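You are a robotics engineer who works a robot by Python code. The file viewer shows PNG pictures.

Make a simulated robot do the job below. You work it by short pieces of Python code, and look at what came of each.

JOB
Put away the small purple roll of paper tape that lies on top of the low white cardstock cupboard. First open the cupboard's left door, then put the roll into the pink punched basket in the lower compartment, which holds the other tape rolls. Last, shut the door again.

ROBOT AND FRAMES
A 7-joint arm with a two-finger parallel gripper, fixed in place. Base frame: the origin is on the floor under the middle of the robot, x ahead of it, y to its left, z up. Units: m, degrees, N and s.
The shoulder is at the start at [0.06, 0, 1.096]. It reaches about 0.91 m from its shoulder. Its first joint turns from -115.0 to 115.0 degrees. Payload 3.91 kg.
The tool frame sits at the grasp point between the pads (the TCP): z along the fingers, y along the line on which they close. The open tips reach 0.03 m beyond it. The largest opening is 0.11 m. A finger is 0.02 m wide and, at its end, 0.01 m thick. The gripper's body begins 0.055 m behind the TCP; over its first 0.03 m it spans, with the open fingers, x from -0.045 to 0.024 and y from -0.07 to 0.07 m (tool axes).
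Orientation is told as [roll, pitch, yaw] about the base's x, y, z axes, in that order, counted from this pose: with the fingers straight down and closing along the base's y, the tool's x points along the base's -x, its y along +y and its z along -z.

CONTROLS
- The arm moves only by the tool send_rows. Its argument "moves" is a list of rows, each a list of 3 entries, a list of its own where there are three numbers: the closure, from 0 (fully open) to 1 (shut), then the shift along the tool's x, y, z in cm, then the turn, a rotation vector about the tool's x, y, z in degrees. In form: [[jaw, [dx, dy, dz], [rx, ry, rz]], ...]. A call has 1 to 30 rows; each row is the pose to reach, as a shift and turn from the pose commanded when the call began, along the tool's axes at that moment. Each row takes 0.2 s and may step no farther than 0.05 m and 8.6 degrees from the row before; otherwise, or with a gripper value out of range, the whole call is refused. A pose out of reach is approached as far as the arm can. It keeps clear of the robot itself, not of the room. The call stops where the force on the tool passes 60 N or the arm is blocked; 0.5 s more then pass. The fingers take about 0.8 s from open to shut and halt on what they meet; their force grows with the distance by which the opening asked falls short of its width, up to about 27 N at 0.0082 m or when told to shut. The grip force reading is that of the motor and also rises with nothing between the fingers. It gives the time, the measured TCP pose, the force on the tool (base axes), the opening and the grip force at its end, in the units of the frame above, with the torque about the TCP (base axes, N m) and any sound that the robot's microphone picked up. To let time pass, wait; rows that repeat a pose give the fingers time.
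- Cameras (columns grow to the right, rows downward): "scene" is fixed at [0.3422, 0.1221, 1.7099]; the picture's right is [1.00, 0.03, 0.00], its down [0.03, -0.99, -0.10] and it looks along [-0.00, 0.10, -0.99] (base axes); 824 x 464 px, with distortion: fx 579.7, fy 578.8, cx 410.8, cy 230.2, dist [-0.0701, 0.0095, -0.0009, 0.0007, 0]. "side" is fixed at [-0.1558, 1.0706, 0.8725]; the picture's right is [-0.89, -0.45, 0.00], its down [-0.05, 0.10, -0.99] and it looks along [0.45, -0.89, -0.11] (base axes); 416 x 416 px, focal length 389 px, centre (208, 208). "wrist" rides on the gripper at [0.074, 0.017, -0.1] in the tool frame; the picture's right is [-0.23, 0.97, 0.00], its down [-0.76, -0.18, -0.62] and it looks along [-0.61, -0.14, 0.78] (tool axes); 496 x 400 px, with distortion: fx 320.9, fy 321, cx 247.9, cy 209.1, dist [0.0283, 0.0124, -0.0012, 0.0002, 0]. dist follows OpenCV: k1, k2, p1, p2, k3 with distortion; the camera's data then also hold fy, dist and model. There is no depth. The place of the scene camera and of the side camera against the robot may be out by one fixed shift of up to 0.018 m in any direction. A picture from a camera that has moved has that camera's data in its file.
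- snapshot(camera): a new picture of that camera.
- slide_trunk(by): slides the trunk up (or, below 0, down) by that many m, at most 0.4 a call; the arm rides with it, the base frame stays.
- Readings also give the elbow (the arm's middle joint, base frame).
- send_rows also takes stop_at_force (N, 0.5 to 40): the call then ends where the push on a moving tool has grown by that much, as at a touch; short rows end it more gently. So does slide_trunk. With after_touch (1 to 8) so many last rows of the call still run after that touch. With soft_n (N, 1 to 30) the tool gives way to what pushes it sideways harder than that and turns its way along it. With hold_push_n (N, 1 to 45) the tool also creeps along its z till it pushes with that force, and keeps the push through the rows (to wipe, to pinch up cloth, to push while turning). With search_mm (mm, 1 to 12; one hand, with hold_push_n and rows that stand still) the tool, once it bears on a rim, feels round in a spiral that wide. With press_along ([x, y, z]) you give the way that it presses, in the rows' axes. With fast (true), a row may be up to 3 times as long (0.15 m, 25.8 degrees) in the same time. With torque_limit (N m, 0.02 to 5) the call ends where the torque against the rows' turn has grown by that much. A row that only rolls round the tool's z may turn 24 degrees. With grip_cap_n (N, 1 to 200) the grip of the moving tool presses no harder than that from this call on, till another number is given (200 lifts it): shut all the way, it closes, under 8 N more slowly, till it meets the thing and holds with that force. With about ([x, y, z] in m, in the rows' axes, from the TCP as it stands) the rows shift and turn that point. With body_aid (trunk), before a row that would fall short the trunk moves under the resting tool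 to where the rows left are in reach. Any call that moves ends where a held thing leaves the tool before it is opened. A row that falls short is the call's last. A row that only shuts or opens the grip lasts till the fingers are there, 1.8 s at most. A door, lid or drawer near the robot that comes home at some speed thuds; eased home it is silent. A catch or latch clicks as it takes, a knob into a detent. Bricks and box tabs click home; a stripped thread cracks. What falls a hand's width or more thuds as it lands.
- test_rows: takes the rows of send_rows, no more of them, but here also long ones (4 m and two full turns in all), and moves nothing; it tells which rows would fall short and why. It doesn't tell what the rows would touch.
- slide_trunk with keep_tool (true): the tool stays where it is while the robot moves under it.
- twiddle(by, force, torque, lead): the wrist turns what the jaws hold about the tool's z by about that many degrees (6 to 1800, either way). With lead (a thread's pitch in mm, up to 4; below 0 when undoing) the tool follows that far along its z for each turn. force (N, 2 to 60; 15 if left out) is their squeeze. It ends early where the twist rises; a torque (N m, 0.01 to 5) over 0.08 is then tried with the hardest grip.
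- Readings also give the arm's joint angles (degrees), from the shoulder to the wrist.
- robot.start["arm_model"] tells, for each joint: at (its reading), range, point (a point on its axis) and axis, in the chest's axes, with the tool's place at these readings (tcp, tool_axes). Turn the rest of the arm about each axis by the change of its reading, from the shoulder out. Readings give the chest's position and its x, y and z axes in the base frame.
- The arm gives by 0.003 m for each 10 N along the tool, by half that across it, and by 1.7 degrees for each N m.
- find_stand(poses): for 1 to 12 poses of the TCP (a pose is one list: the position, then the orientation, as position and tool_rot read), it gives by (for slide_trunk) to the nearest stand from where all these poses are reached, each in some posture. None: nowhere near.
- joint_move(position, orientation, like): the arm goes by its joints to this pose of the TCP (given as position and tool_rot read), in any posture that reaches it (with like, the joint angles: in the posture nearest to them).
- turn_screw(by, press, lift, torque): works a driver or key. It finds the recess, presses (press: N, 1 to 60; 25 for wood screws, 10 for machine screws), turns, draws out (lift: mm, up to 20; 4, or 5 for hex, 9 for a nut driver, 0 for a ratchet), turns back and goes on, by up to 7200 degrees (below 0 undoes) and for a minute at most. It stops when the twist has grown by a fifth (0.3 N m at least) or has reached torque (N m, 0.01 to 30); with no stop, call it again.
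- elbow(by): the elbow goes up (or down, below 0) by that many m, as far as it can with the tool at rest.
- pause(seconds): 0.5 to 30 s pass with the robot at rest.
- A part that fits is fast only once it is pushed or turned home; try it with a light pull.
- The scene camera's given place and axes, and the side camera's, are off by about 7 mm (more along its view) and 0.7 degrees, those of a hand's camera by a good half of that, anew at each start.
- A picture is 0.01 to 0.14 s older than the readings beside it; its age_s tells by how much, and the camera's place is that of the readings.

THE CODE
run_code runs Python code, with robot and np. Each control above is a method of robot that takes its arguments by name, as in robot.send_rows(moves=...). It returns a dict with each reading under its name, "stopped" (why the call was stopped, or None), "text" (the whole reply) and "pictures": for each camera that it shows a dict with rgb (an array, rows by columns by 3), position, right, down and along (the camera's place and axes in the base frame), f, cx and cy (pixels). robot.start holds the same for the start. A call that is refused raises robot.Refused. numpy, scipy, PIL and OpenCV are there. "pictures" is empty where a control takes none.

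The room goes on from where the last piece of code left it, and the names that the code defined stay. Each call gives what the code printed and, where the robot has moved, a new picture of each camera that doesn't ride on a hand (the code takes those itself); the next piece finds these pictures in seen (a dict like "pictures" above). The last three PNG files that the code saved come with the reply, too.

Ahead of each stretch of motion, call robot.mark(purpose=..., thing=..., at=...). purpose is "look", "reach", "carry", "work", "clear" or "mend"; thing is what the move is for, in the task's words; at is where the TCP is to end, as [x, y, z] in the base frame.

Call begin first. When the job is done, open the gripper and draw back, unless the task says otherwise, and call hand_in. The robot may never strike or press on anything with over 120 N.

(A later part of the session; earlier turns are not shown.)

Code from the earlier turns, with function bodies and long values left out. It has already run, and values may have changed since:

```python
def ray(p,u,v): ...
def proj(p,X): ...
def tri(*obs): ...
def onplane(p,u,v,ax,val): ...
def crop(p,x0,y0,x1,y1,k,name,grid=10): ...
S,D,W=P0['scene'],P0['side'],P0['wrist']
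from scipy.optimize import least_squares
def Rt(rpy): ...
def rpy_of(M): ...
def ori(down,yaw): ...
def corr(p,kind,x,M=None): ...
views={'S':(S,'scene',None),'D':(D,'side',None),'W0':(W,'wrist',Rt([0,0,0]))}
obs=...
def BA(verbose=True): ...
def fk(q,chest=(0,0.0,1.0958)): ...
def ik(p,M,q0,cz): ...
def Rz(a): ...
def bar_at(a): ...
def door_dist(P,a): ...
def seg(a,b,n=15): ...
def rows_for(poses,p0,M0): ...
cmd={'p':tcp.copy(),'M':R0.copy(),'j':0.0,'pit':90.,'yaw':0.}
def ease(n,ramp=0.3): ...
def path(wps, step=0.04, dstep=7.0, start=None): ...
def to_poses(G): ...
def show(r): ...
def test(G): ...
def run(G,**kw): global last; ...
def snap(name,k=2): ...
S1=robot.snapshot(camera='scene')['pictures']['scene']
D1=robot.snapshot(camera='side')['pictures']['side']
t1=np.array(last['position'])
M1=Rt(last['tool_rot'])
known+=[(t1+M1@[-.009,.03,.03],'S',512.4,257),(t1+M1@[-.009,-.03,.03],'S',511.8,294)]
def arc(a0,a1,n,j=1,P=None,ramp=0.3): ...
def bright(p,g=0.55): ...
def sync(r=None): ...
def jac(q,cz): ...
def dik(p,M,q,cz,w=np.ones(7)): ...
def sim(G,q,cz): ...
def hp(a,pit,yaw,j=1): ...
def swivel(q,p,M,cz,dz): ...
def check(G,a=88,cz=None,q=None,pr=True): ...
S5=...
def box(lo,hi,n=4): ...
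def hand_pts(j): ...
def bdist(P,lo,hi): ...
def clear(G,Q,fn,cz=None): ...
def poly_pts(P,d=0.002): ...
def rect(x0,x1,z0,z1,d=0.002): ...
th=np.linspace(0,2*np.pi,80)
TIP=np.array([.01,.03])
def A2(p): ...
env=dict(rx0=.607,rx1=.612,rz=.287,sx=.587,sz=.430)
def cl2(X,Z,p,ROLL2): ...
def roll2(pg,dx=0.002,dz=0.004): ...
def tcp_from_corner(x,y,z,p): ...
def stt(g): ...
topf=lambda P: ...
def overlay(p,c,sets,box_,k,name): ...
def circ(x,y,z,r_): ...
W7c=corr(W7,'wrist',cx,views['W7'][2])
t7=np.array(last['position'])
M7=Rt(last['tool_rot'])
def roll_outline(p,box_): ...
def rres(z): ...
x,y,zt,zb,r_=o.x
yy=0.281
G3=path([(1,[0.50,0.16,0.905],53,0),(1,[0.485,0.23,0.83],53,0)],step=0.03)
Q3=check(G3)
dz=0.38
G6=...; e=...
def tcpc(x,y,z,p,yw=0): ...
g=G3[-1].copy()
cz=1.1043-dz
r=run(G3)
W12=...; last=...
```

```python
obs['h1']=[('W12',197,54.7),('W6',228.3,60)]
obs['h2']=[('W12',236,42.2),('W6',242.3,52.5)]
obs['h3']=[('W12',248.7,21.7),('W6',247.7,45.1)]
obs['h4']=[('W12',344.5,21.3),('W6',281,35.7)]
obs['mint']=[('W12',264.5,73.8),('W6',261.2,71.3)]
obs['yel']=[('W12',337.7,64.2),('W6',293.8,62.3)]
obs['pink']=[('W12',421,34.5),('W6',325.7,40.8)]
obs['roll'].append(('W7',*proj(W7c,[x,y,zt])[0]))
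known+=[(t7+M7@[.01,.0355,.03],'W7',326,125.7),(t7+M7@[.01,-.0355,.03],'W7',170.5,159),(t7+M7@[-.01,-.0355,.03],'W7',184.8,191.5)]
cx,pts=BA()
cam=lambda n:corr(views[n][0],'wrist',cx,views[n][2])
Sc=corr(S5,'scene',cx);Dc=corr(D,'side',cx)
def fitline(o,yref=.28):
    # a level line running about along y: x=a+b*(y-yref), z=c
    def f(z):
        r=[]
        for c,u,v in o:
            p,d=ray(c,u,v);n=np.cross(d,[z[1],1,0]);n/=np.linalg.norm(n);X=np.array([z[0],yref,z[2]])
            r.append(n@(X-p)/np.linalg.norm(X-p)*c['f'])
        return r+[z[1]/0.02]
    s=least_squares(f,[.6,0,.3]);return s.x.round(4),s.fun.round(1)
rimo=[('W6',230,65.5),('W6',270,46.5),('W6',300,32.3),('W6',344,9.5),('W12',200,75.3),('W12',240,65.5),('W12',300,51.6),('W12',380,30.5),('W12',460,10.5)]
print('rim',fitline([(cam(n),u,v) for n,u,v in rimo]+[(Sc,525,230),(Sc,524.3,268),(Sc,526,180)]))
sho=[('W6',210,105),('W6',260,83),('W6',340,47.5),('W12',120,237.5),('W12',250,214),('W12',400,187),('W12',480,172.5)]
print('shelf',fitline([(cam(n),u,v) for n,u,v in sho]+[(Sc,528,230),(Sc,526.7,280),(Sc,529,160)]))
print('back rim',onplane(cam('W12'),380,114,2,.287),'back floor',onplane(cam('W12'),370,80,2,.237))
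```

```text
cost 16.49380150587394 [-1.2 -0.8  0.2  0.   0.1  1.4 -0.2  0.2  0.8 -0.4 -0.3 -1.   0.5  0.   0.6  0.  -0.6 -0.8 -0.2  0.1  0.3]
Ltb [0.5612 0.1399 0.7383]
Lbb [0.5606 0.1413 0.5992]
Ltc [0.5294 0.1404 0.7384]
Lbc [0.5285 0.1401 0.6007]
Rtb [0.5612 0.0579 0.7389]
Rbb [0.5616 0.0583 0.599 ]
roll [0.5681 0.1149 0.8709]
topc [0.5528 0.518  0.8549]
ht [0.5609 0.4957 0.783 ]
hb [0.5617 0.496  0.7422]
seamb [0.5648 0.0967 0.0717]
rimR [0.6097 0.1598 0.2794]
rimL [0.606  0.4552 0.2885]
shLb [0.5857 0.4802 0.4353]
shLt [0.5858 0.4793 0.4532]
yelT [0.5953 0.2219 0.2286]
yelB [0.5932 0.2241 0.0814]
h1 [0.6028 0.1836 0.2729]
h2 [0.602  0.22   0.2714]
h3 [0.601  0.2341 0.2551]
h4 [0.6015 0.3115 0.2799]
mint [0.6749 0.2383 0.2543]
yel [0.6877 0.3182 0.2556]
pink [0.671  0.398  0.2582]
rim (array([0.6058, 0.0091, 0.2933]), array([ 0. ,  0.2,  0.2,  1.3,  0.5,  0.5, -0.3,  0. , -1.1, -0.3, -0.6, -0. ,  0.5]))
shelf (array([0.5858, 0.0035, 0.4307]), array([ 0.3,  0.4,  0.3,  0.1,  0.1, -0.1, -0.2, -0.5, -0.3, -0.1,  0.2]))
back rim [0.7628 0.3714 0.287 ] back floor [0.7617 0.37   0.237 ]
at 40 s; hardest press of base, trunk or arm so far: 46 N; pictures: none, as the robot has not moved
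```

```python
env.update(rx0=.601,rx1=.606,rz=.2935,sx=.5858,sz=.4307)
RL=rect(-.022,.022,-.0025,.012)@np.linalg.inv(A2(53)).T+TIP
for xg in (.60,.62,.635,.645):
    print(xg,[(zz,[int(1000*min(cl2(xg,zz,p,RL))) for p in (28,32,36,40,44)]) for zz in (.305,.31,.315,.32)])
G=path([(1,tcpc(.525,.24,.35,45),45,0),(1,tcpc(.562,.252,.322,36),36,0)],step=.025,dstep=5)
Q=check(G);print(clear(G,Q,lambda P:door_dist(P,87.7)).min(0).round(3))
def corner(g): return g[1:4]+ori(g[4],g[5])@[.01,0,.03]
print([np.round(cl2(corner(g)[0],corner(g)[2],g[4],RL),3).tolist() for g in G])
robot.mark(purpose='carry',thing='small purple roll of paper tape',at=tcpc(.647,.283,.243,56).round(4).tolist())
r=run(G)
W13=snap('W13');crop(bright(W13,.8),100,40,420,260,5,'a.png')
```

```text
0.6 [(0.305, [8, 8, 8, 8, 9]), (0.31, [12, 13, 13, 13, 13]), (0.315, [17, 17, 18, 18, 18]), (0.32, [21, 22, 23, 20, 14])]
0.62 [(0.305, [0, 1, 2, 4, 5]), (0.31, [4, 6, 7, 9, 8]), (0.315, [9, 11, 12, 11, 4]), (0.32, [14, 16, 14, 7, 1])]
0.635 [(0.305, [9, 9, 9, 9, 6]), (0.31, [11, 11, 11, 5, 1]), (0.315, [14, 14, 9, 2, 0]), (0.32, [18, 12, 5, 0, 0])]
0.645 [(0.305, [18, 18, 13, 9, 6]), (0.31, [20, 16, 8, 4, 1]), (0.315, [19, 11, 3, 0, 0]), (0.32, [15, 7, 0, 0, 0])]
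J1 min -75.0 max err 0.0 end [-75.  92. -45. 107.  16. -31.  67.   0.] maxstep [2. 6. 2. 4. 6. 2. 1. 0.]
[0.202 0.156 0.176 0.173 0.049 0.039]
[[0.145, 0.068], [0.127, 0.067], [0.104, 0.07], [0.081, 0.076], [0.058, 0.073], [0.041, 0.064], [0.037, 0.062]]
time_s: 41.4
position: [0.5445, 0.2511, 0.3482]
tool_rot: [0.2, -53.7, -0.1]
wrist_force: [-0.8, -0.1, 0.4]
torque: [-0.01, 0.03, 0.01]
width: 0.0425
finger_force: 10.2
joint angles: [-75.0, 91.4, -44.6, 107.3, 15.7, -31.4, 66.8]
elbow: [0.1844, 0.3669, 0.6865]
joints allow a turn about the tool's z of: [240.0, -60.0]
trunk travel left (down, up): [-0.309, 0.681]
chest position: [0.0016, 0.0006, 0.7238]
chest axes: [[1.0, 0.0002, -0.0001], [-0.0002, 1.0, -0.0001], [0.0001, 0.0001, 1.0]]
hardest press of base, trunk or arm so far: 46 N
stops so far: 2
err mm [ 0.9 -0.9  0.5]
at 41 s; hardest press of base, trunk or arm so far: 46 N; pictures: scene, side, W13.png, a.png
```

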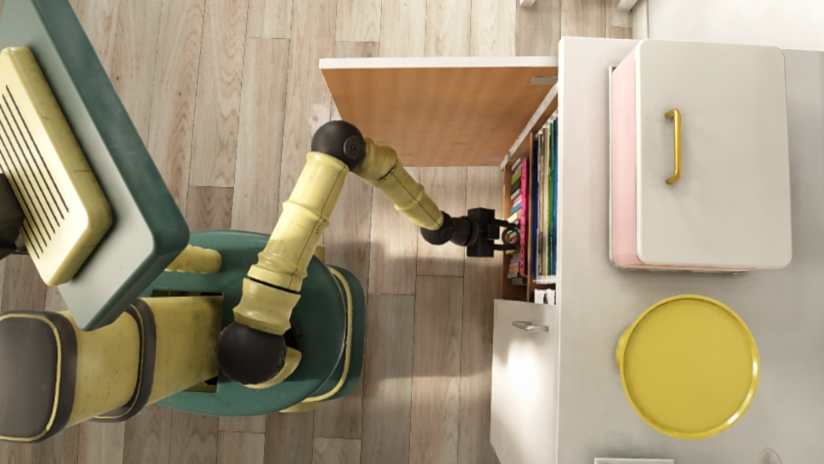

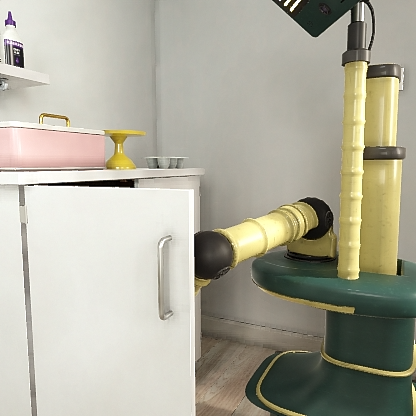

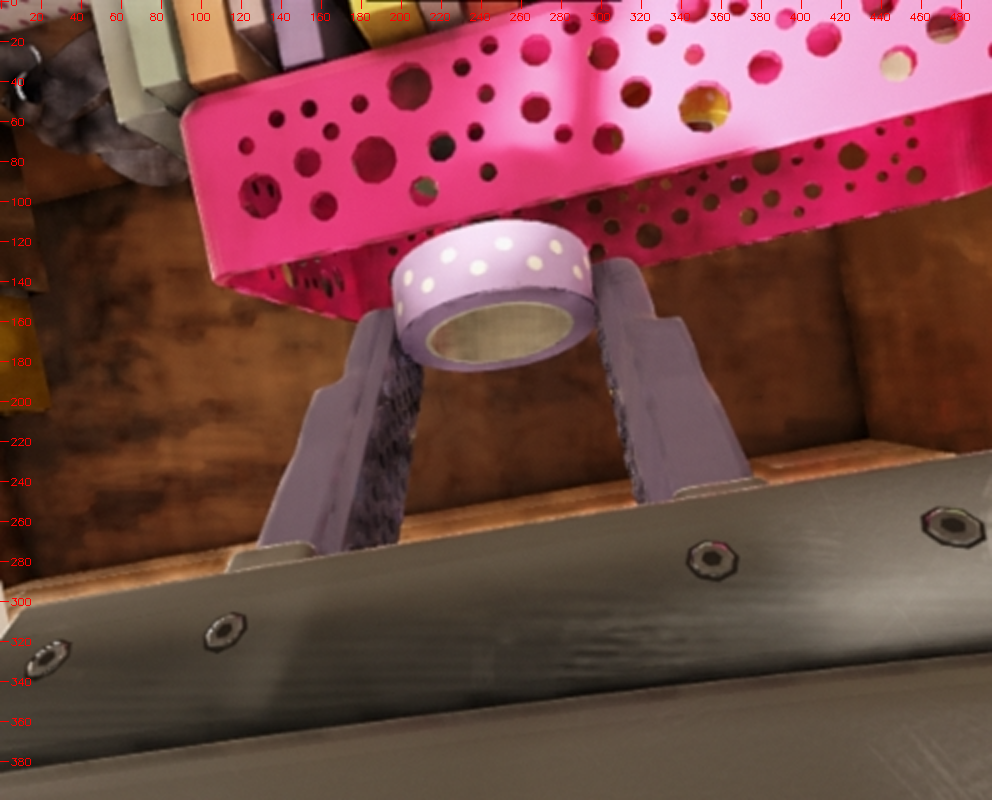

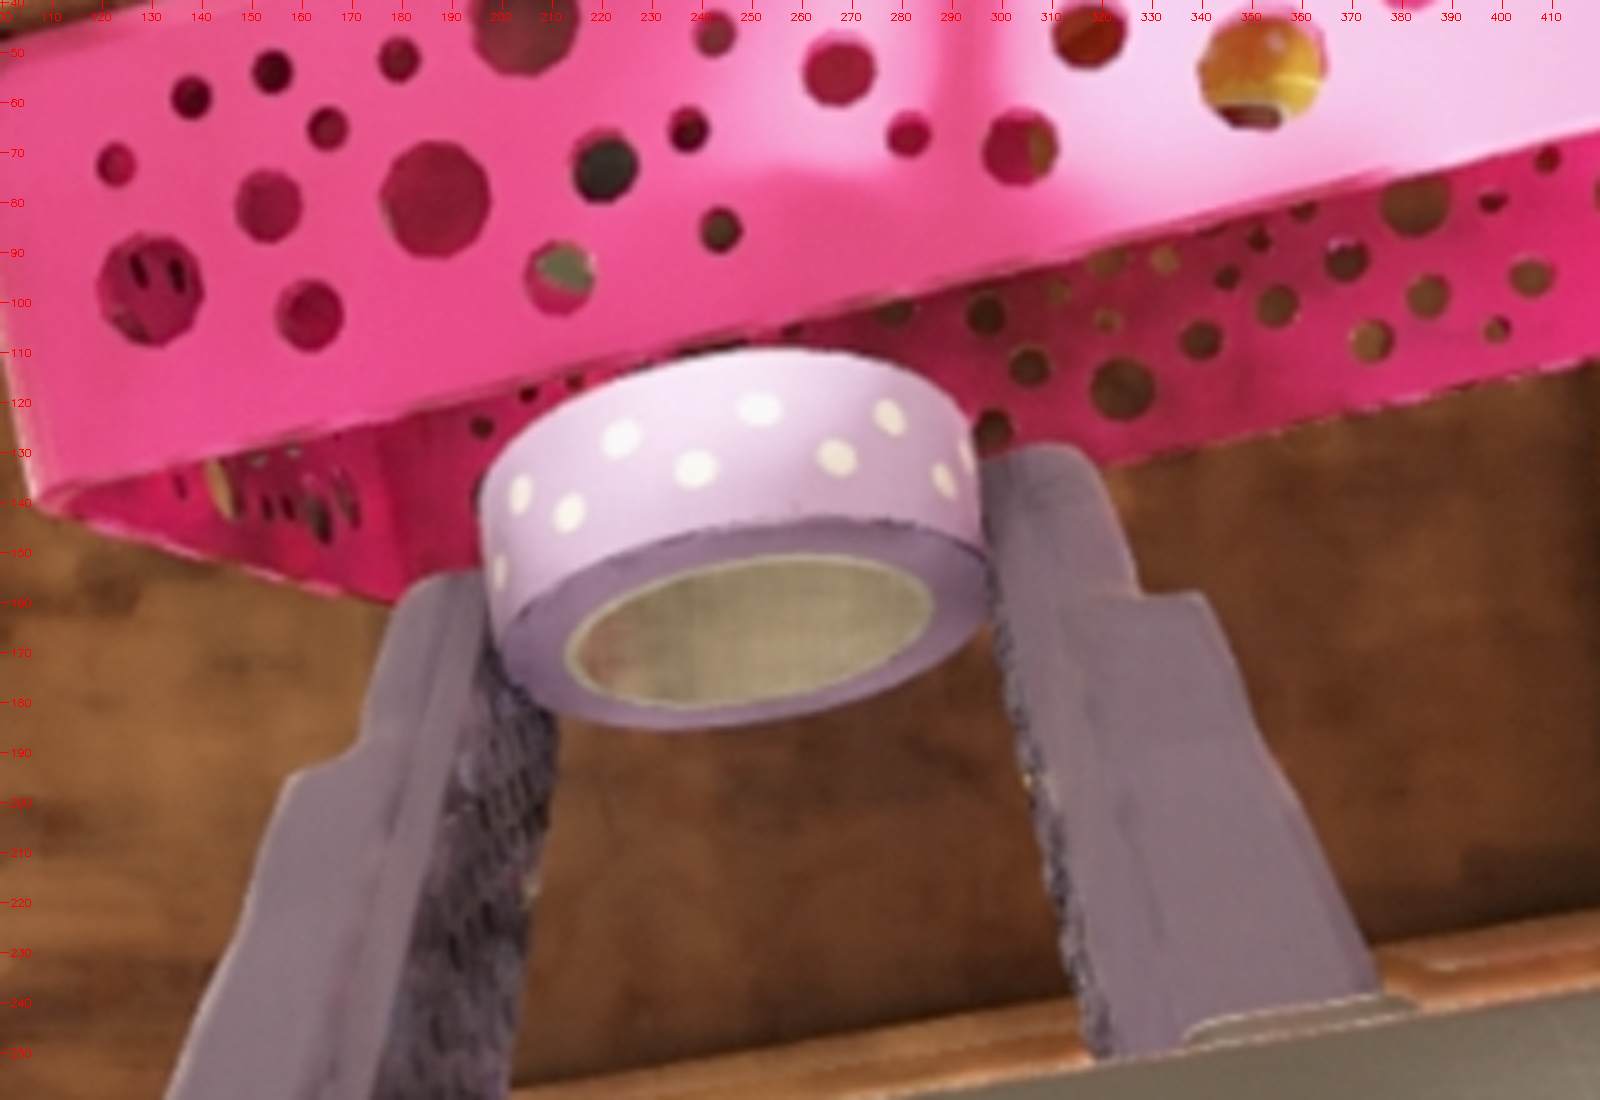

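```python
for n,uv in dict(h1=(129.7,97),h2=(186.5,79),h3=(204.5,42.5),h4=(352,52.5)).items(): obs[n].append(('W13',*uv))
obs['b1']=[('W12',331.7,113.8),('W13',324,117)];obs['b2']=[('W12',409,85.3),('W13',425.5,77.5)]
cx,pts=BA(False)
for n in('h1','h2','h3','h4','mint','yel','pink','b1','b2'):print(n,pts[n].round(4))
Sc=corr(S5,'scene',cx);Dc=corr(D,'side',cx)
rimo+=[('W13',130,134.5),('W13',180,123),('W13',280,99),('W13',340,84.5),('W13',400,70),('W13',480,50)]
print('rim',fitline([(cam(n),u,v) for n,u,v in rimo]+[(Sc,525,230),(Sc,524.3,268),(Sc,526,180)]))
print('shelf',fitline([(cam(n),u,v) for n,u,v in sho]+[(Sc,528,230),(Sc,526.7,280),(Sc,529,160)]))
print('wall bottom',onplane(cam('W13'),170,29,0,.602))
def tc(z,r_): return t1+circ(0,0,z,r_)@M1.T
def edges(lo,hi):
    import itertools
    V=[np.array(v) for v in itertools.product(*zip(lo,hi))]
    return np.vstack([seg(a,b,20) for a,b in itertools.combinations(V,2) if (a!=b).sum()==1])
wc=t1-0.205*M1[:,2];dv=wc-Dc['position'];dv/=np.linalg.norm(dv);e1=np.cross(dv,[0,0,1]);e1/=np.linalg.norm(e1);e2=np.cross(dv,e1)
sets=[(tc(-.116,.036),(0,255,0)),(tc(-.14,.036),(0,255,0)),(tc(-.165,.033),(255,255,0)),(wc+.04*(np.outer(np.cos(th),e1)+np.outer(np.sin(th),e2)),(255,0,0)),
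(t1+edges([-.026,-.062,-.116],[.026,.062,-.055])@M1.T,(0,255,255)),(t1+edges([-.045,-.017,-.085],[-.026,.017,-.055])@M1.T,(255,0,255)),(t1+edges([-.01,.025,-.055],[.01,.035,.03])@M1.T,(255,128,0))]
overlay(bright(D1,.7),Dc,sets,(130,115,220,215),11,'a.png')
overlay(bright(S1,.7),Sc,sets,(385,225,525,320),9,'b.png')
```

```text
h1 [0.5999 0.1848 0.276 ]
h2 [0.5991 0.2205 0.2742]
h3 [0.5987 0.2346 0.2575]
h4 [0.599  0.3108 0.2823]
mint [0.6742 0.2383 0.2547]
yel [0.6871 0.3181 0.2559]
pink [0.6706 0.3979 0.2584]
b1 [0.7435 0.3107 0.2821]
b2 [0.7441 0.4053 0.2676]
rim (array([0.6034, 0.0069, 0.2958]), array([-0.1, -0. , -0.1,  1. ,  1.2,  1.1,  0.2,  0.4, -0.8, -0.9, -0.7,  0. ,  0.2,  0.2,  0.1, -0.9, -1.2, -0.8,  0.3]))
shelf (array([0.5854, 0.0039, 0.4309]), array([ 0.4,  0.4,  0.3,  0.1,  0.1, -0.2, -0.2, -0.5, -0.3, -0.1,  0.2]))
wall bottom [0.602  0.216  0.2438]
at 41 s; hardest press of base, trunk or arm so far: 46 N; pictures: a.png, b.png
```

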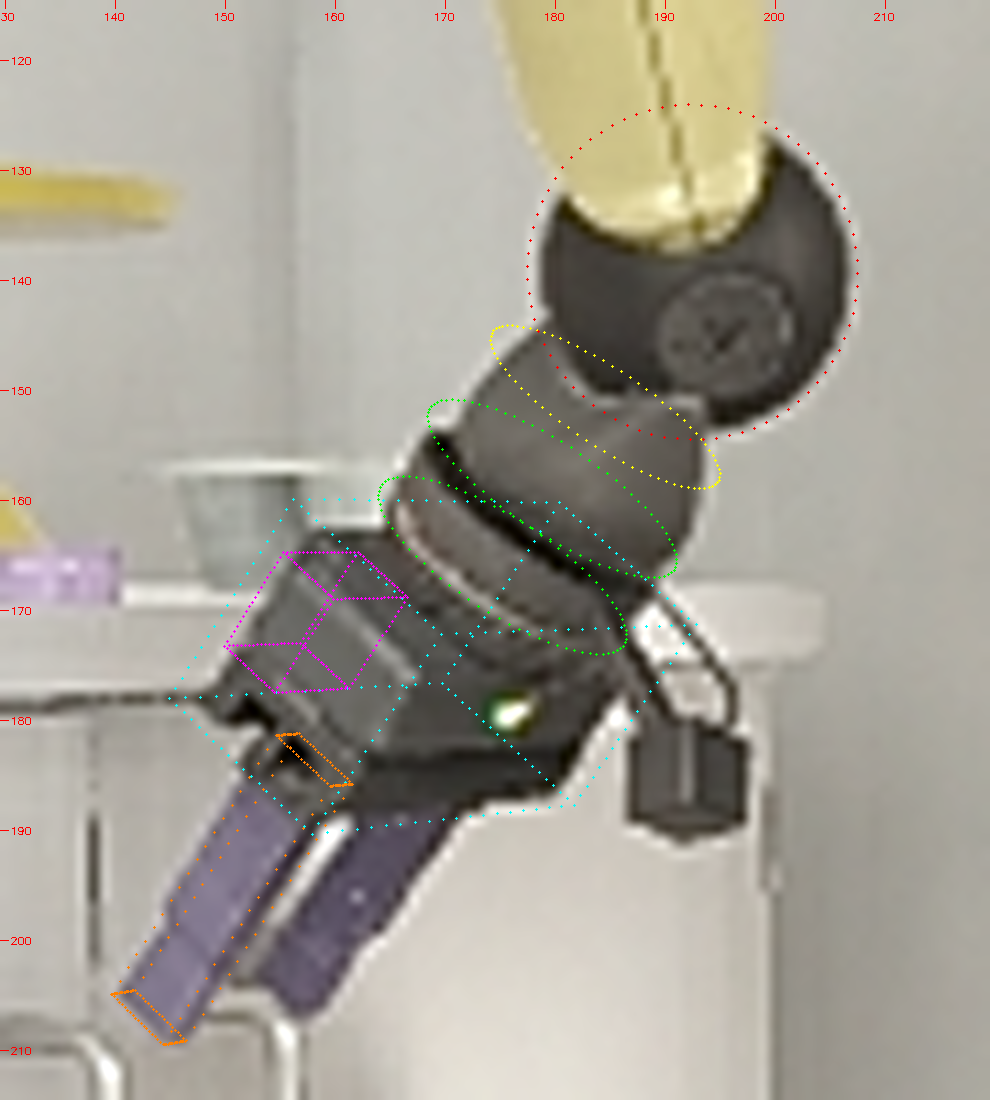

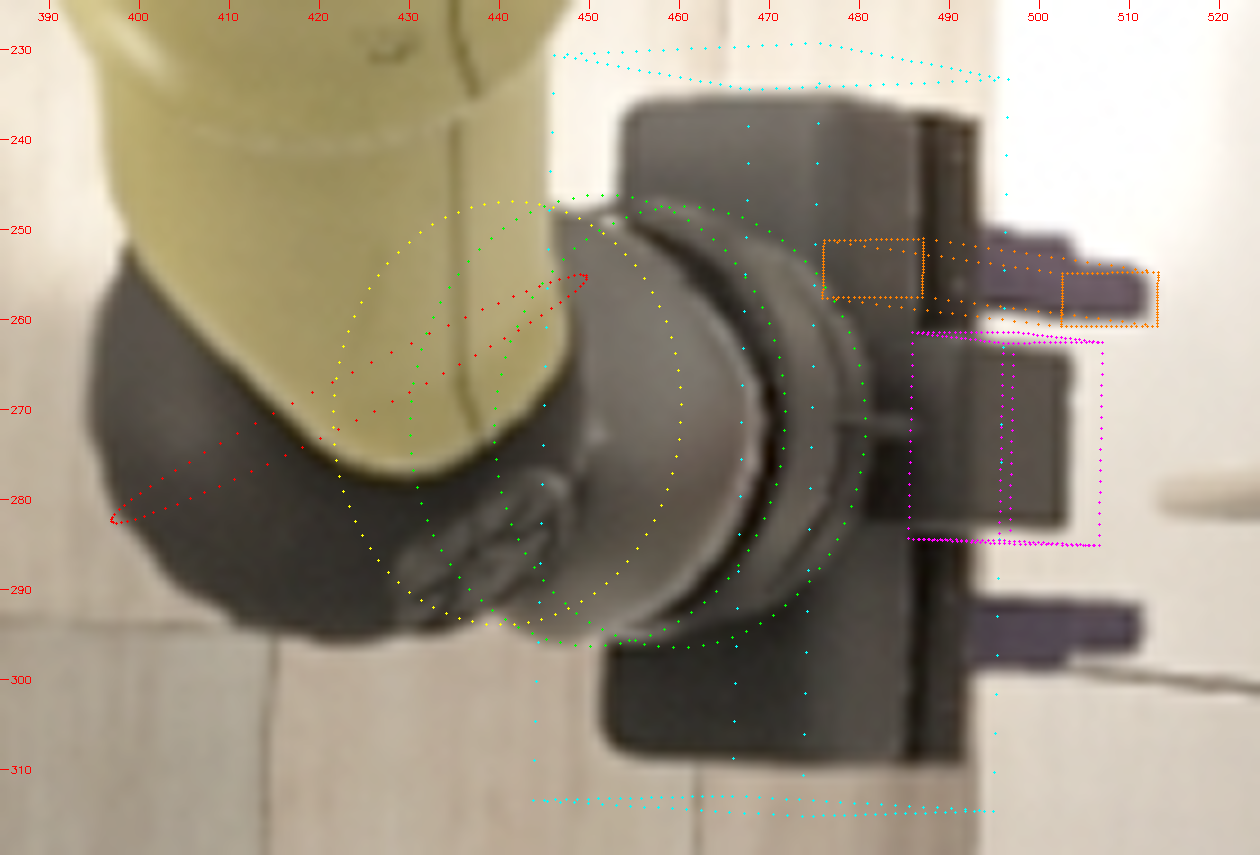

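```python
for n in('h1','h2','h3','h4','b1','b2'):
    print(n,tri(*[(cam(v),a,b) for v,a,b in obs[n] if v!='W6']),[ (v,(proj(cam(v),pts[n])[0]-[a,b]).round(1).tolist()) for v,a,b in obs[n]])
print('rim near',fitline([(cam(n),u,v) for n,u,v in rimo if n!='W6']))
print('yellow front top edge',fitline([(cam('W12'),341,49.3),(cam('W13'),352,57)]))
for zt_ in (.255,.26):
    for n in('mint','yel','pink'):
        v,a,b=obs[n][0];print(zt_,n,onplane(cam(v),a,b,2,zt_))
sets=[(circ(*onplane(cam('W12'),*obs[n][0][1:],2,.258),.023),(0,255,0)) for n in('mint','yel','pink')]
overlay(bright(W12,.7),cam('W12'),sets,(230,5,460,105),6,'a.png')
overlay(bright(W13,.9),cam('W13'),sets,(190,10,390,110),7,'b.png')
```

```text
h1 (array([0.5993, 0.1849, 0.2761]), [0.0003, 0.0003]) [('W12', [0.5, 0.5]), ('W6', [0.4, -0.5]), ('W13', [-0.4, -0.1])]
h2 (array([0.5985, 0.2206, 0.2744]), [0.0001, 0.0001]) [('W12', [0.1, 0.3]), ('W6', [0.2, -0.6]), ('W13', [-0.1, -0.1])]
h3 (array([0.5984, 0.2345, 0.2576]), [0.0003, 0.0003]) [('W12', [0.5, 0.2]), ('W6', [-0.1, -0.2]), ('W13', [-0.3, -0.1])]
h4 (array([0.5984, 0.3106, 0.2826]), [0.0001, 0.0001]) [('W12', [-0.1, 0.3]), ('W6', [-0.4, -0.3]), ('W13', [0.1, -0.1])]
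b1 (array([0.7435, 0.3106, 0.2821]), [0.0001, 0.0001]) [('W12', [0.1, -0.0]), ('W13', [-0.0, 0.0])]
b2 (array([0.7442, 0.4054, 0.2676]), [0.0001, 0.0001]) [('W12', [-0.2, 0.1]), ('W13', [0.1, -0.0])]
rim near (array([0.6022, 0.0105, 0.2962]), array([ 0.5,  0.6, -0.3,  0.1, -0.9, -0.9, -0.6,  0.2,  0.4,  0.4,  0.4,  0.5]))
yellow front top edge (array([0.6519, 0.    , 0.2658]), array([0., 0., 0.]))
0.255 mint [0.6737 0.2385 0.255 ]
0.255 yel [0.6882 0.3186 0.255 ]
0.255 pink [0.6752 0.4001 0.255 ]
0.26 mint [0.667  0.2386 0.26  ]
0.26 yel [0.6812 0.317  0.26  ]
0.26 pink [0.6685 0.3968 0.26  ]
at 41 s; hardest press of base, trunk or arm so far: 46 N; pictures: a.png, b.png
```

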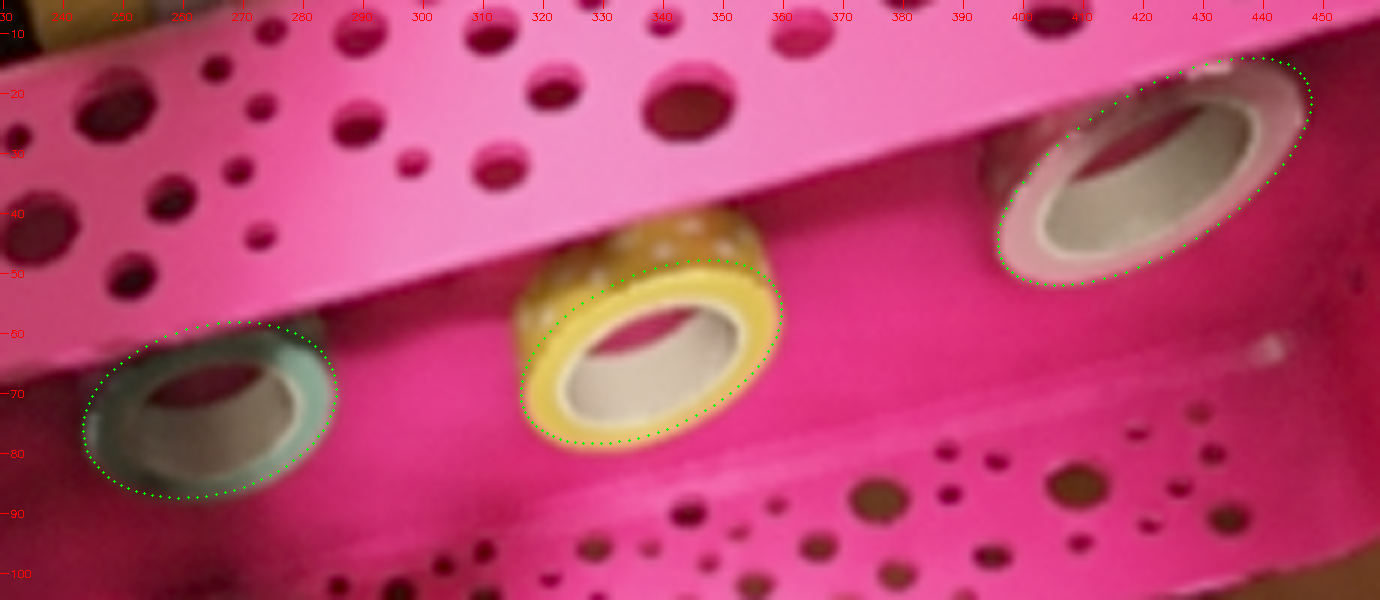

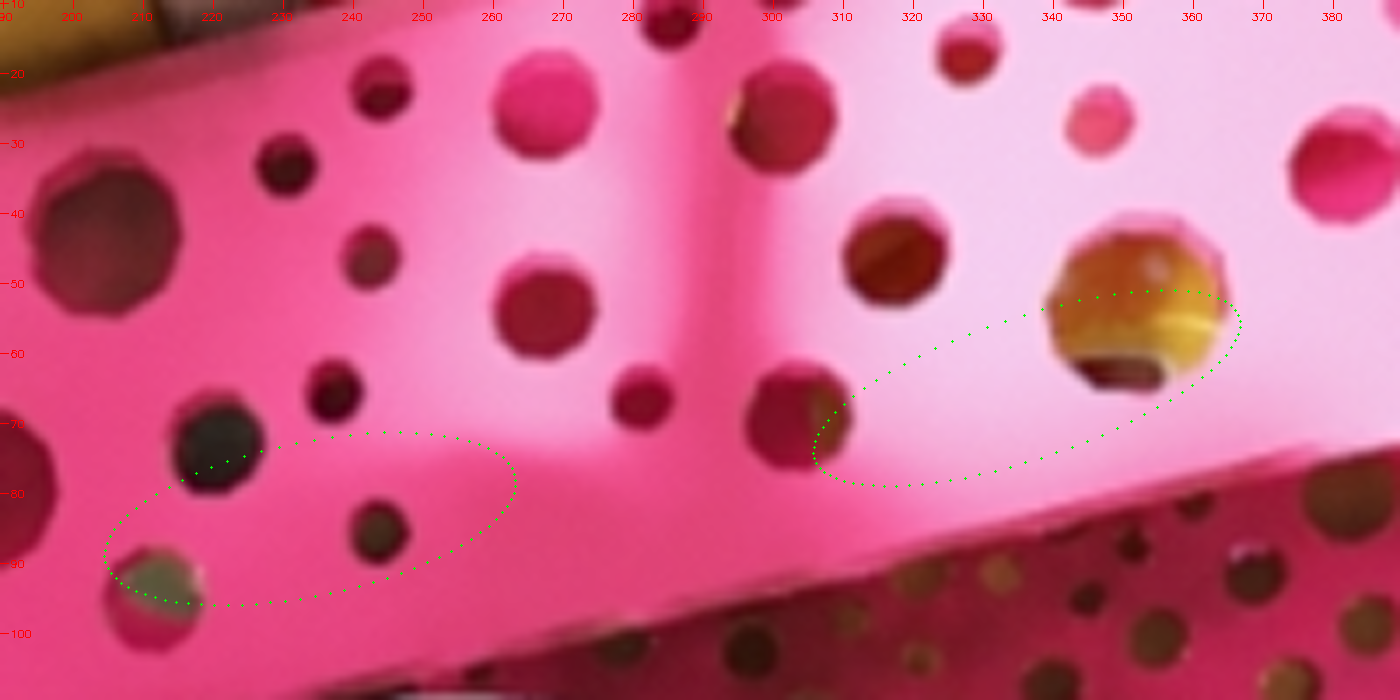

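```python
env.update(rx0=.598,rx1=.603,rz=.2962,sx=.5854,sz=.4305)
def cpath(wps,start=None,**kw):
    c=dict(start or cmd);c['p']=c['p']+ori(c['pit'],c['yaw'])@[.01,0,.03]
    G=path(wps,start=c,**kw)
    for g in G: g[1:4]=tcpc(*g[1:6])
    return G
def rep(G,Q=None):
    for i,g in enumerate(G):
        c=corner(g);print(c.round(4),round(g[4],1),(np.array(cl2(c[0],c[2],g[4],RL))*1000).round(0),'' if Q is None else Q[i].round(0))
GA=cpath([(1,[.60,.26,.324],31,0),(1,[.62,.268,.323],28.5,0),(1,[.638,.278,.313],28.5,0),(1,[.646,.286,.297],33,0),(1,[.644,.291,.279],43,0)],step=.011,dstep=3.2)
GB=cpath([(1,[.6385,.292,.266],51,0),(1,[.637,.292,.25],58,0)],start=stt(GA[-1]),step=.006,dstep=2.5)
Q=check(np.vstack([GA,GB]));print(clear(np.vstack([GA,GB]),Q,lambda P:door_dist(P,87.7)).min(0).round(3))
rep(np.vstack([GA,GB]),Q);print(len(GA),test(np.vstack([GA,GB])))
```

```text
J1 min -75.0 max err 0.0 end [-46.  87. -24.  73.  -5.  -2.  55.   0.] maxstep [2. 2. 3. 3. 4. 2. 1. 0.]
[0.166 0.12  0.139 0.138 0.05  0.04 ]
[0.5631 0.2521 0.3221] 35.9 [33. 61.] [-75.  92. -45. 107.  16. -31.  67.   0.]
[0.5656 0.2524 0.3224] 35.5 [32. 59.] [-75.  92. -45. 107.  17. -31.  67.   0.]
[0.5707 0.2531 0.3229] 34.8 [31. 55.] [-75.  93. -46. 106.  17. -31.  67.   0.]
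[0.5785 0.2546 0.3234] 33.8 [30. 49.] [-75.  94. -47. 105.  18. -30.  66.   0.]
[0.5882 0.2568 0.3238] 32.5 [27. 42.] [-75.  95. -48. 103.  20. -30.  66.   0.]
[0.5985 0.2596 0.324 ] 31.2 [23. 35.] [-75.  96. -49. 101.  21. -29.  66.   0.]
[0.6086 0.263  0.3238] 29.7 [19. 29.] [-75.  98. -50.  99.  23. -28.  66.   0.]
[0.6183 0.2672 0.3232] 28.5 [16. 24.] [-75. 100. -52.  96.  25. -26.  65.   0.]
[0.6276 0.2717 0.3206] 28.5 [14. 21.] [-74. 100. -52.  94.  25. -25.  65.   0.]
[0.6356 0.2763 0.3153] 28.5 [16. 22.] [-73. 101. -53.  91.  26. -23.  65.   0.]
[0.6417 0.281  0.308 ] 29.3 [18. 24.] [-72. 102. -53.  88.  26. -22.  64.   0.]
[0.6457 0.2851 0.2993] 32.1 [19. 25.] [-70. 100. -51.  86.  22. -20.  64.   0.]
[0.646  0.2878 0.2916] 35.2 [18. 28.] [-67.  98. -49.  84.  19. -19.  63.   0.]
[0.6457 0.2897 0.2858] 38.1 [18. 30.] [-65.  96. -46.  83.  15. -17.  63.   0.]
[0.6451 0.2906 0.2821] 40.4 [17. 29.] [-63.  95. -44.  82.  12. -16.  62.   0.]
[0.6445 0.2909 0.2802] 41.9 [16. 26.] [-62.  93. -42.  82.  11. -15.  61.   0.]
[0.6442 0.291  0.2793] 42.7 [16. 25.] [-61.  93. -42.  82.  10. -15.  61.   0.]
[0.644 0.291 0.279] 43.0 [15. 25.] [-61.  93. -41.  82.   9. -15.  61.   0.]
[0.6436 0.2911 0.2785] 43.4 [15. 24.] [-61.  92. -41.  82.   9. -14.  61.   0.]
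[0.6424 0.2913 0.2765] 44.8 [14. 23.] [-59.  92. -39.  81.   7. -14.  61.   0.]
[0.6406 0.2917 0.273 ] 47.1 [12. 21.] [-57.  90. -37.  80.   5. -12.  60.   0.]
[0.6392 0.2919 0.269 ] 49.4 [10. 18.] [-55.  89. -34.  79.   3. -10.  59.   0.]
[0.6383 0.292  0.2646] 51.7 [ 8. 15.] [-53.  88. -32.  78.   0.  -8.  58.   0.]
[0.6376 0.292  0.2597] 54.0 [ 7. 12.] [-51.  88. -29.  76.  -2.  -6.  57.   0.]
[0.6371 0.292  0.2544] 56.3 [ 5. 10.] [-48.  87. -26.  75.  -4.  -4.  56.   0.]
[0.637 0.292 0.251] 57.6 [ 5. 10.] [-47.  87. -25.  73.  -5.  -2.  55.   0.]
[0.637 0.292 0.25 ] 58.0 [4. 9.] [-46.  87. -24.  73.  -5.  -2.  55.   0.]
18 every row is in reach
at 41 s; hardest press of base, trunk or arm so far: 46 N; pictures: scene, side
```

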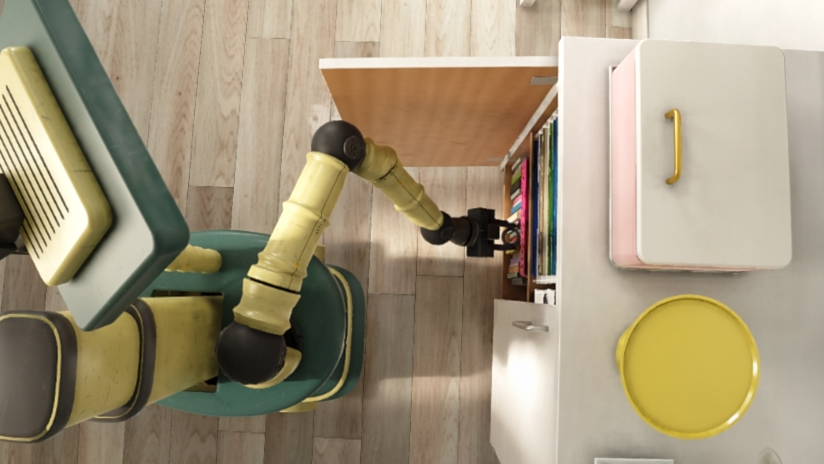

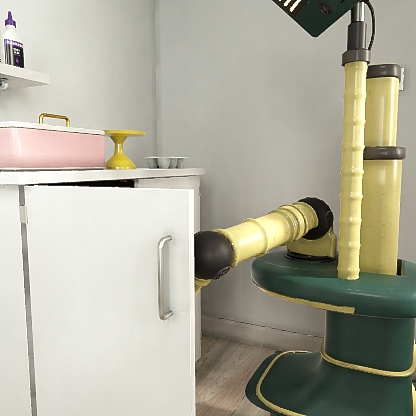

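```python
Dn=robot.snapshot(camera='side')['pictures']['side'];Sn=robot.snapshot(camera='scene')['pictures']['scene']
print('mast base',tri((Dc,348,276.5),(Sc,212,261)))
zt_=tri((Dc,348,276.5),(Sc,212,261))[0][2]+(1.0958-.7238)
print([onplane(corr(S,'scene',cx),u,v,2,zt_-.01) for u,v in((140,201),(200,210),(250,229),(285,256),(305,290),(314,340))])
ps=fk(np.array(last['joint angles']),(0.001,0,.7238))[2];print(ps.round(3))
ax=(ps[2]-ps[1]);ax/=np.linalg.norm(ax);e1=np.cross(ax,[0,0,1]);e1/=np.linalg.norm(e1);e2=np.cross(ax,e1)
sets=[(ps[1]+ax*s_+.045*(np.outer(np.cos(th),e1)+np.outer(np.sin(th),e2)),(255,0,0)) for s_ in (.12,.16,.2,.24)]
overlay(bright(Dn,.7),Dc,sets,(185,180,385,320),6,'a.png');overlay(Sn,Sc,sets,(180,160,380,400),5,'b.png')
```

```text
mast base (array([-0.0573,  0.1535,  0.6152]), [0.0036, 0.0036])
[array([-0.0291,  0.2163,  0.9772]), array([0.0524, 0.2072, 0.9772]), array([0.1201, 0.1848, 0.9772]), array([0.1677, 0.1517, 0.9772]), array([0.1958, 0.1092, 0.9772]), array([0.2105, 0.0465, 0.9772])]
[[ 0.061 -0.     0.624]
 [ 0.061 -0.     0.724]
 [ 0.091  0.112  0.721]
 [ 0.187  0.368  0.688]
 [ 0.26   0.352  0.612]
 [ 0.38   0.251  0.47 ]
 [ 0.436  0.252  0.428]]
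at 41 s; hardest press of base, trunk or arm so far: 46 N; pictures: a.png, b.png
```

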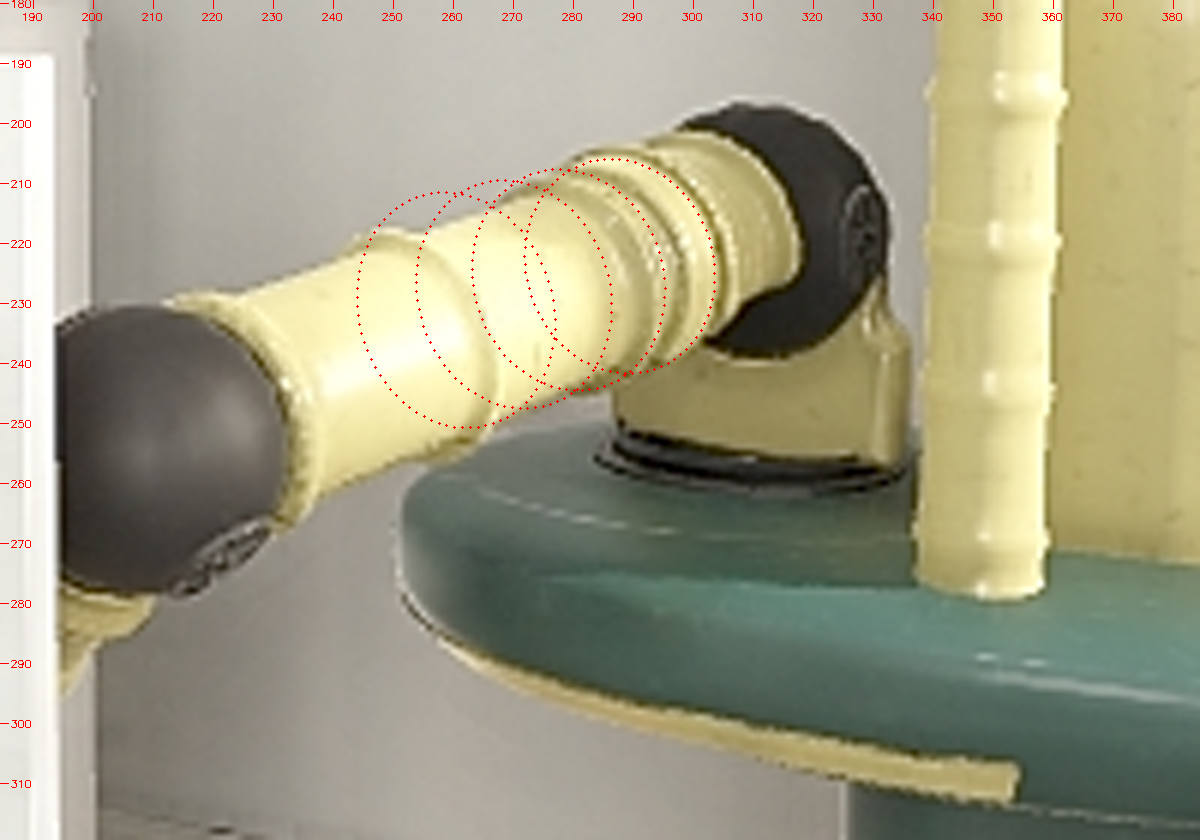

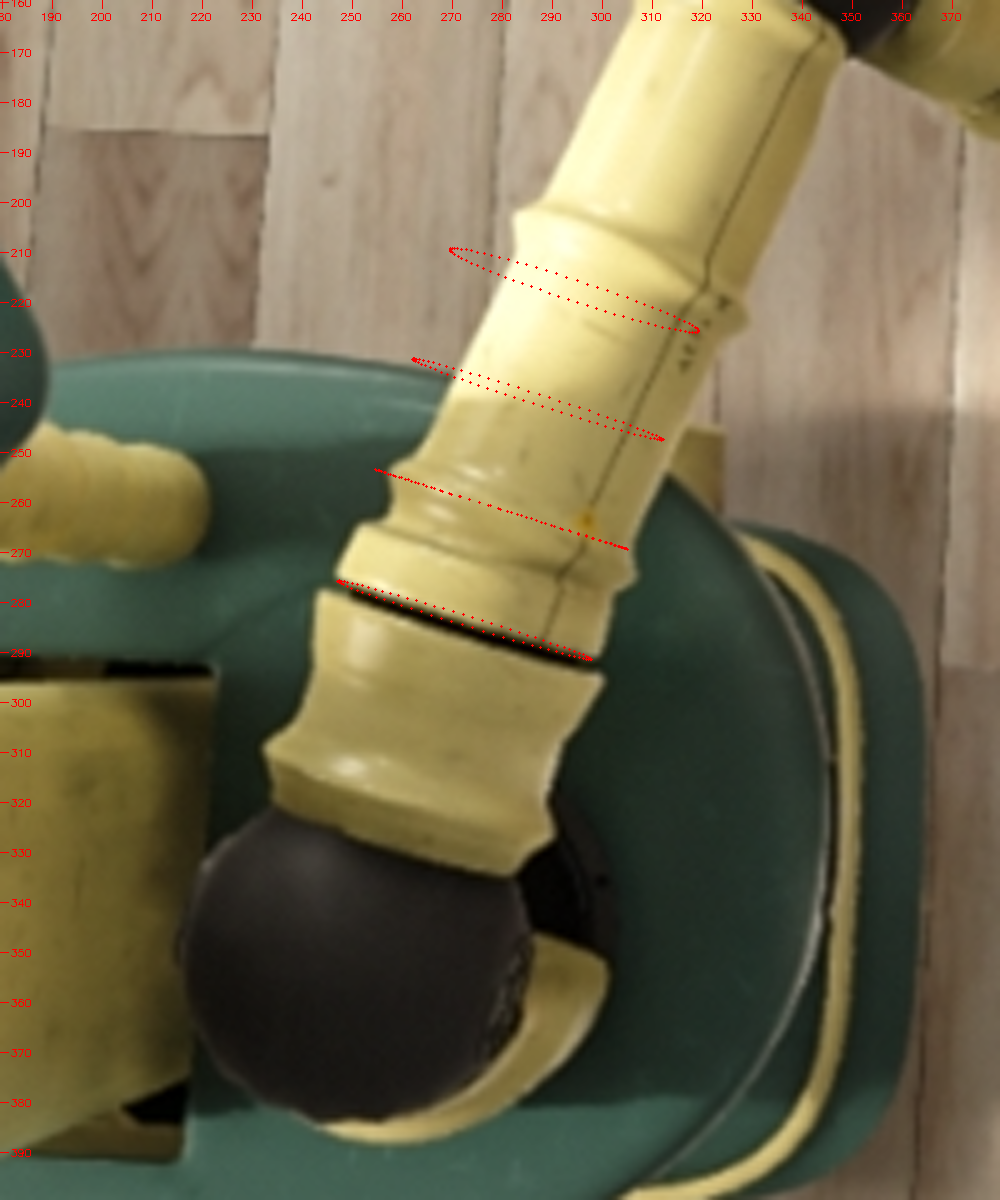

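```python
GA=cpath([(1,[.60,.259,.324],33,5),(1,[.62,.266,.322],31,7),(1,[.637,.275,.313],31,7),(1,[.646,.285,.297],35,4.5),(1,[.644,.291,.279],43,0)],step=.011,dstep=3.2)
Q=check(GA);print(clear(GA,Q,lambda P:door_dist(P,87.7)).min(0).round(3))
rep(GA,Q);print(len(GA))
print(clear(GA,Q,lambda P:bdist(P,[.5854,0,.4305],[1,.48,.83])).min(0).round(3))
```

```text
J1 min -75.0 max err 0.0 end [-61.  93. -42.  82.   8. -15.  64.   0.] maxstep [2. 1. 2. 3. 2. 4. 0. 0.]
[0.167 0.121 0.14  0.138 0.05  0.04 ]
[0.5631 0.2521 0.3222] 35.9 [33. 60.] [-75.  92. -45. 107.  16. -31.  67.   0.]
[0.566  0.2524 0.3225] 35.7 [32. 58.] [-75.  92. -45. 107.  16. -32.  67.   0.]
[0.5716 0.2531 0.3231] 35.3 [31. 53.] [-74.  92. -45. 106.  15. -33.  66.   0.]
[0.5802 0.2545 0.3237] 34.7 [29. 46.] [-74.  93. -46. 105.  15. -34.  66.   0.]
[0.5905 0.2567 0.3239] 33.8 [26. 37.] [-73.  94. -47. 104.  15. -35.  66.   0.]
[0.6012 0.2593 0.324 ] 32.9 [23. 29.] [-72.  94. -47. 102.  14. -35.  66.   0.]
[0.6116 0.2627 0.3233] 31.6 [18. 23.] [-71.  96. -48. 101.  15. -36.  65.   0.]
[0.6217 0.2667 0.3216] 31.0 [15. 20.] [-70.  97. -49.  98.  15. -36.  65.   0.]
[0.6309 0.2711 0.3176] 31.0 [14. 18.] [-70.  97. -49.  96.  15. -34.  65.   0.]
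[0.6384 0.2762 0.3115] 31.1 [17. 20.] [-69.  98. -49.  93.  16. -32.  64.   0.]
[0.6439 0.2815 0.3036] 32.9 [19. 20.] [-67.  98. -49.  90.  15. -29.  64.   0.]
[0.646  0.2858 0.2951] 35.6 [19. 24.] [-66.  97. -47.  87.  13. -24.  64.   0.]
[0.6458 0.2887 0.2881] 38.3 [18. 28.] [-64.  95. -46.  85.  11. -20.  64.   0.]
[0.6453 0.2903 0.2834] 40.5 [18. 27.] [-63.  94. -44.  83.   9. -18.  64.   0.]
[0.6446 0.2908 0.2807] 42.0 [16. 26.] [-62.  94. -43.  82.   8. -16.  64.   0.]
[0.6442 0.291  0.2795] 42.7 [16. 25.] [-62.  93. -42.  82.   8. -15.  64.   0.]
[0.644 0.291 0.279] 43.0 [15. 25.] [-61.  93. -42.  82.   8. -15.  64.   0.]
17
[0.053 0.017 0.116 0.022 0.064 0.266]
at 41 s; hardest press of base, trunk or arm so far: 46 N; pictures: none, as the robot has not moved
```

```python
t=test(GA);print(t)
if t.startswith('every'):
    robot.mark(purpose='carry',thing='small purple roll of paper tape',at=tcpc(.637,.292,.25,58).round(4).tolist())
    r=run(GA)
    W14=snap('W14');crop(bright(W14,.8),100,40,420,260,5,'a.png')
    print('corner',np.array(last['position'])+Rt(last['tool_rot'])@[.01,0,.03])
    print({n:proj(cam('W14'),pts[n])[0].round(1) for n in('h1','h2','h3','h4')})
```

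```text
every row is in reach
time_s: 45.1
position: [0.6297, 0.2912, 0.3081]
tool_rot: [-0.1, -46.8, 0.5]
wrist_force: [0.7, -0.2, -0.1]
torque: [-0.02, 0.03, -0.01]
width: 0.0425
finger_force: 10.4
joint angles: [-61.0, 92.6, -41.6, 82.0, 7.5, -15.0, 62.7]
elbow: [0.2685, 0.3256, 0.6789]
joints allow a turn about the tool's z of: [250.0, -80.0]
trunk travel left (down, up): [-0.309, 0.681]
chest position: [0.0015, 0.0005, 0.7236]
chest axes: [[1.0, -0.0002, -0.0002], [0.0002, 1.0, 0.0], [0.0002, 0.0, 1.0]]
hardest press of base, trunk or arm so far: 46 N
stops so far: 2
err mm [0.8 0.2 1.3]
corner [0.64472344 0.29127875 0.28027393]
{'h1': array([-80. , 156.2]), 'h2': array([ 14.3, 130. ]), 'h3': array([45.8, 72. ]), 'h4': array([288.8,  93.4])}
at 45 s; hardest press of base, trunk or arm so far: 46 N; pictures: scene, side, W14.png, a.png
```

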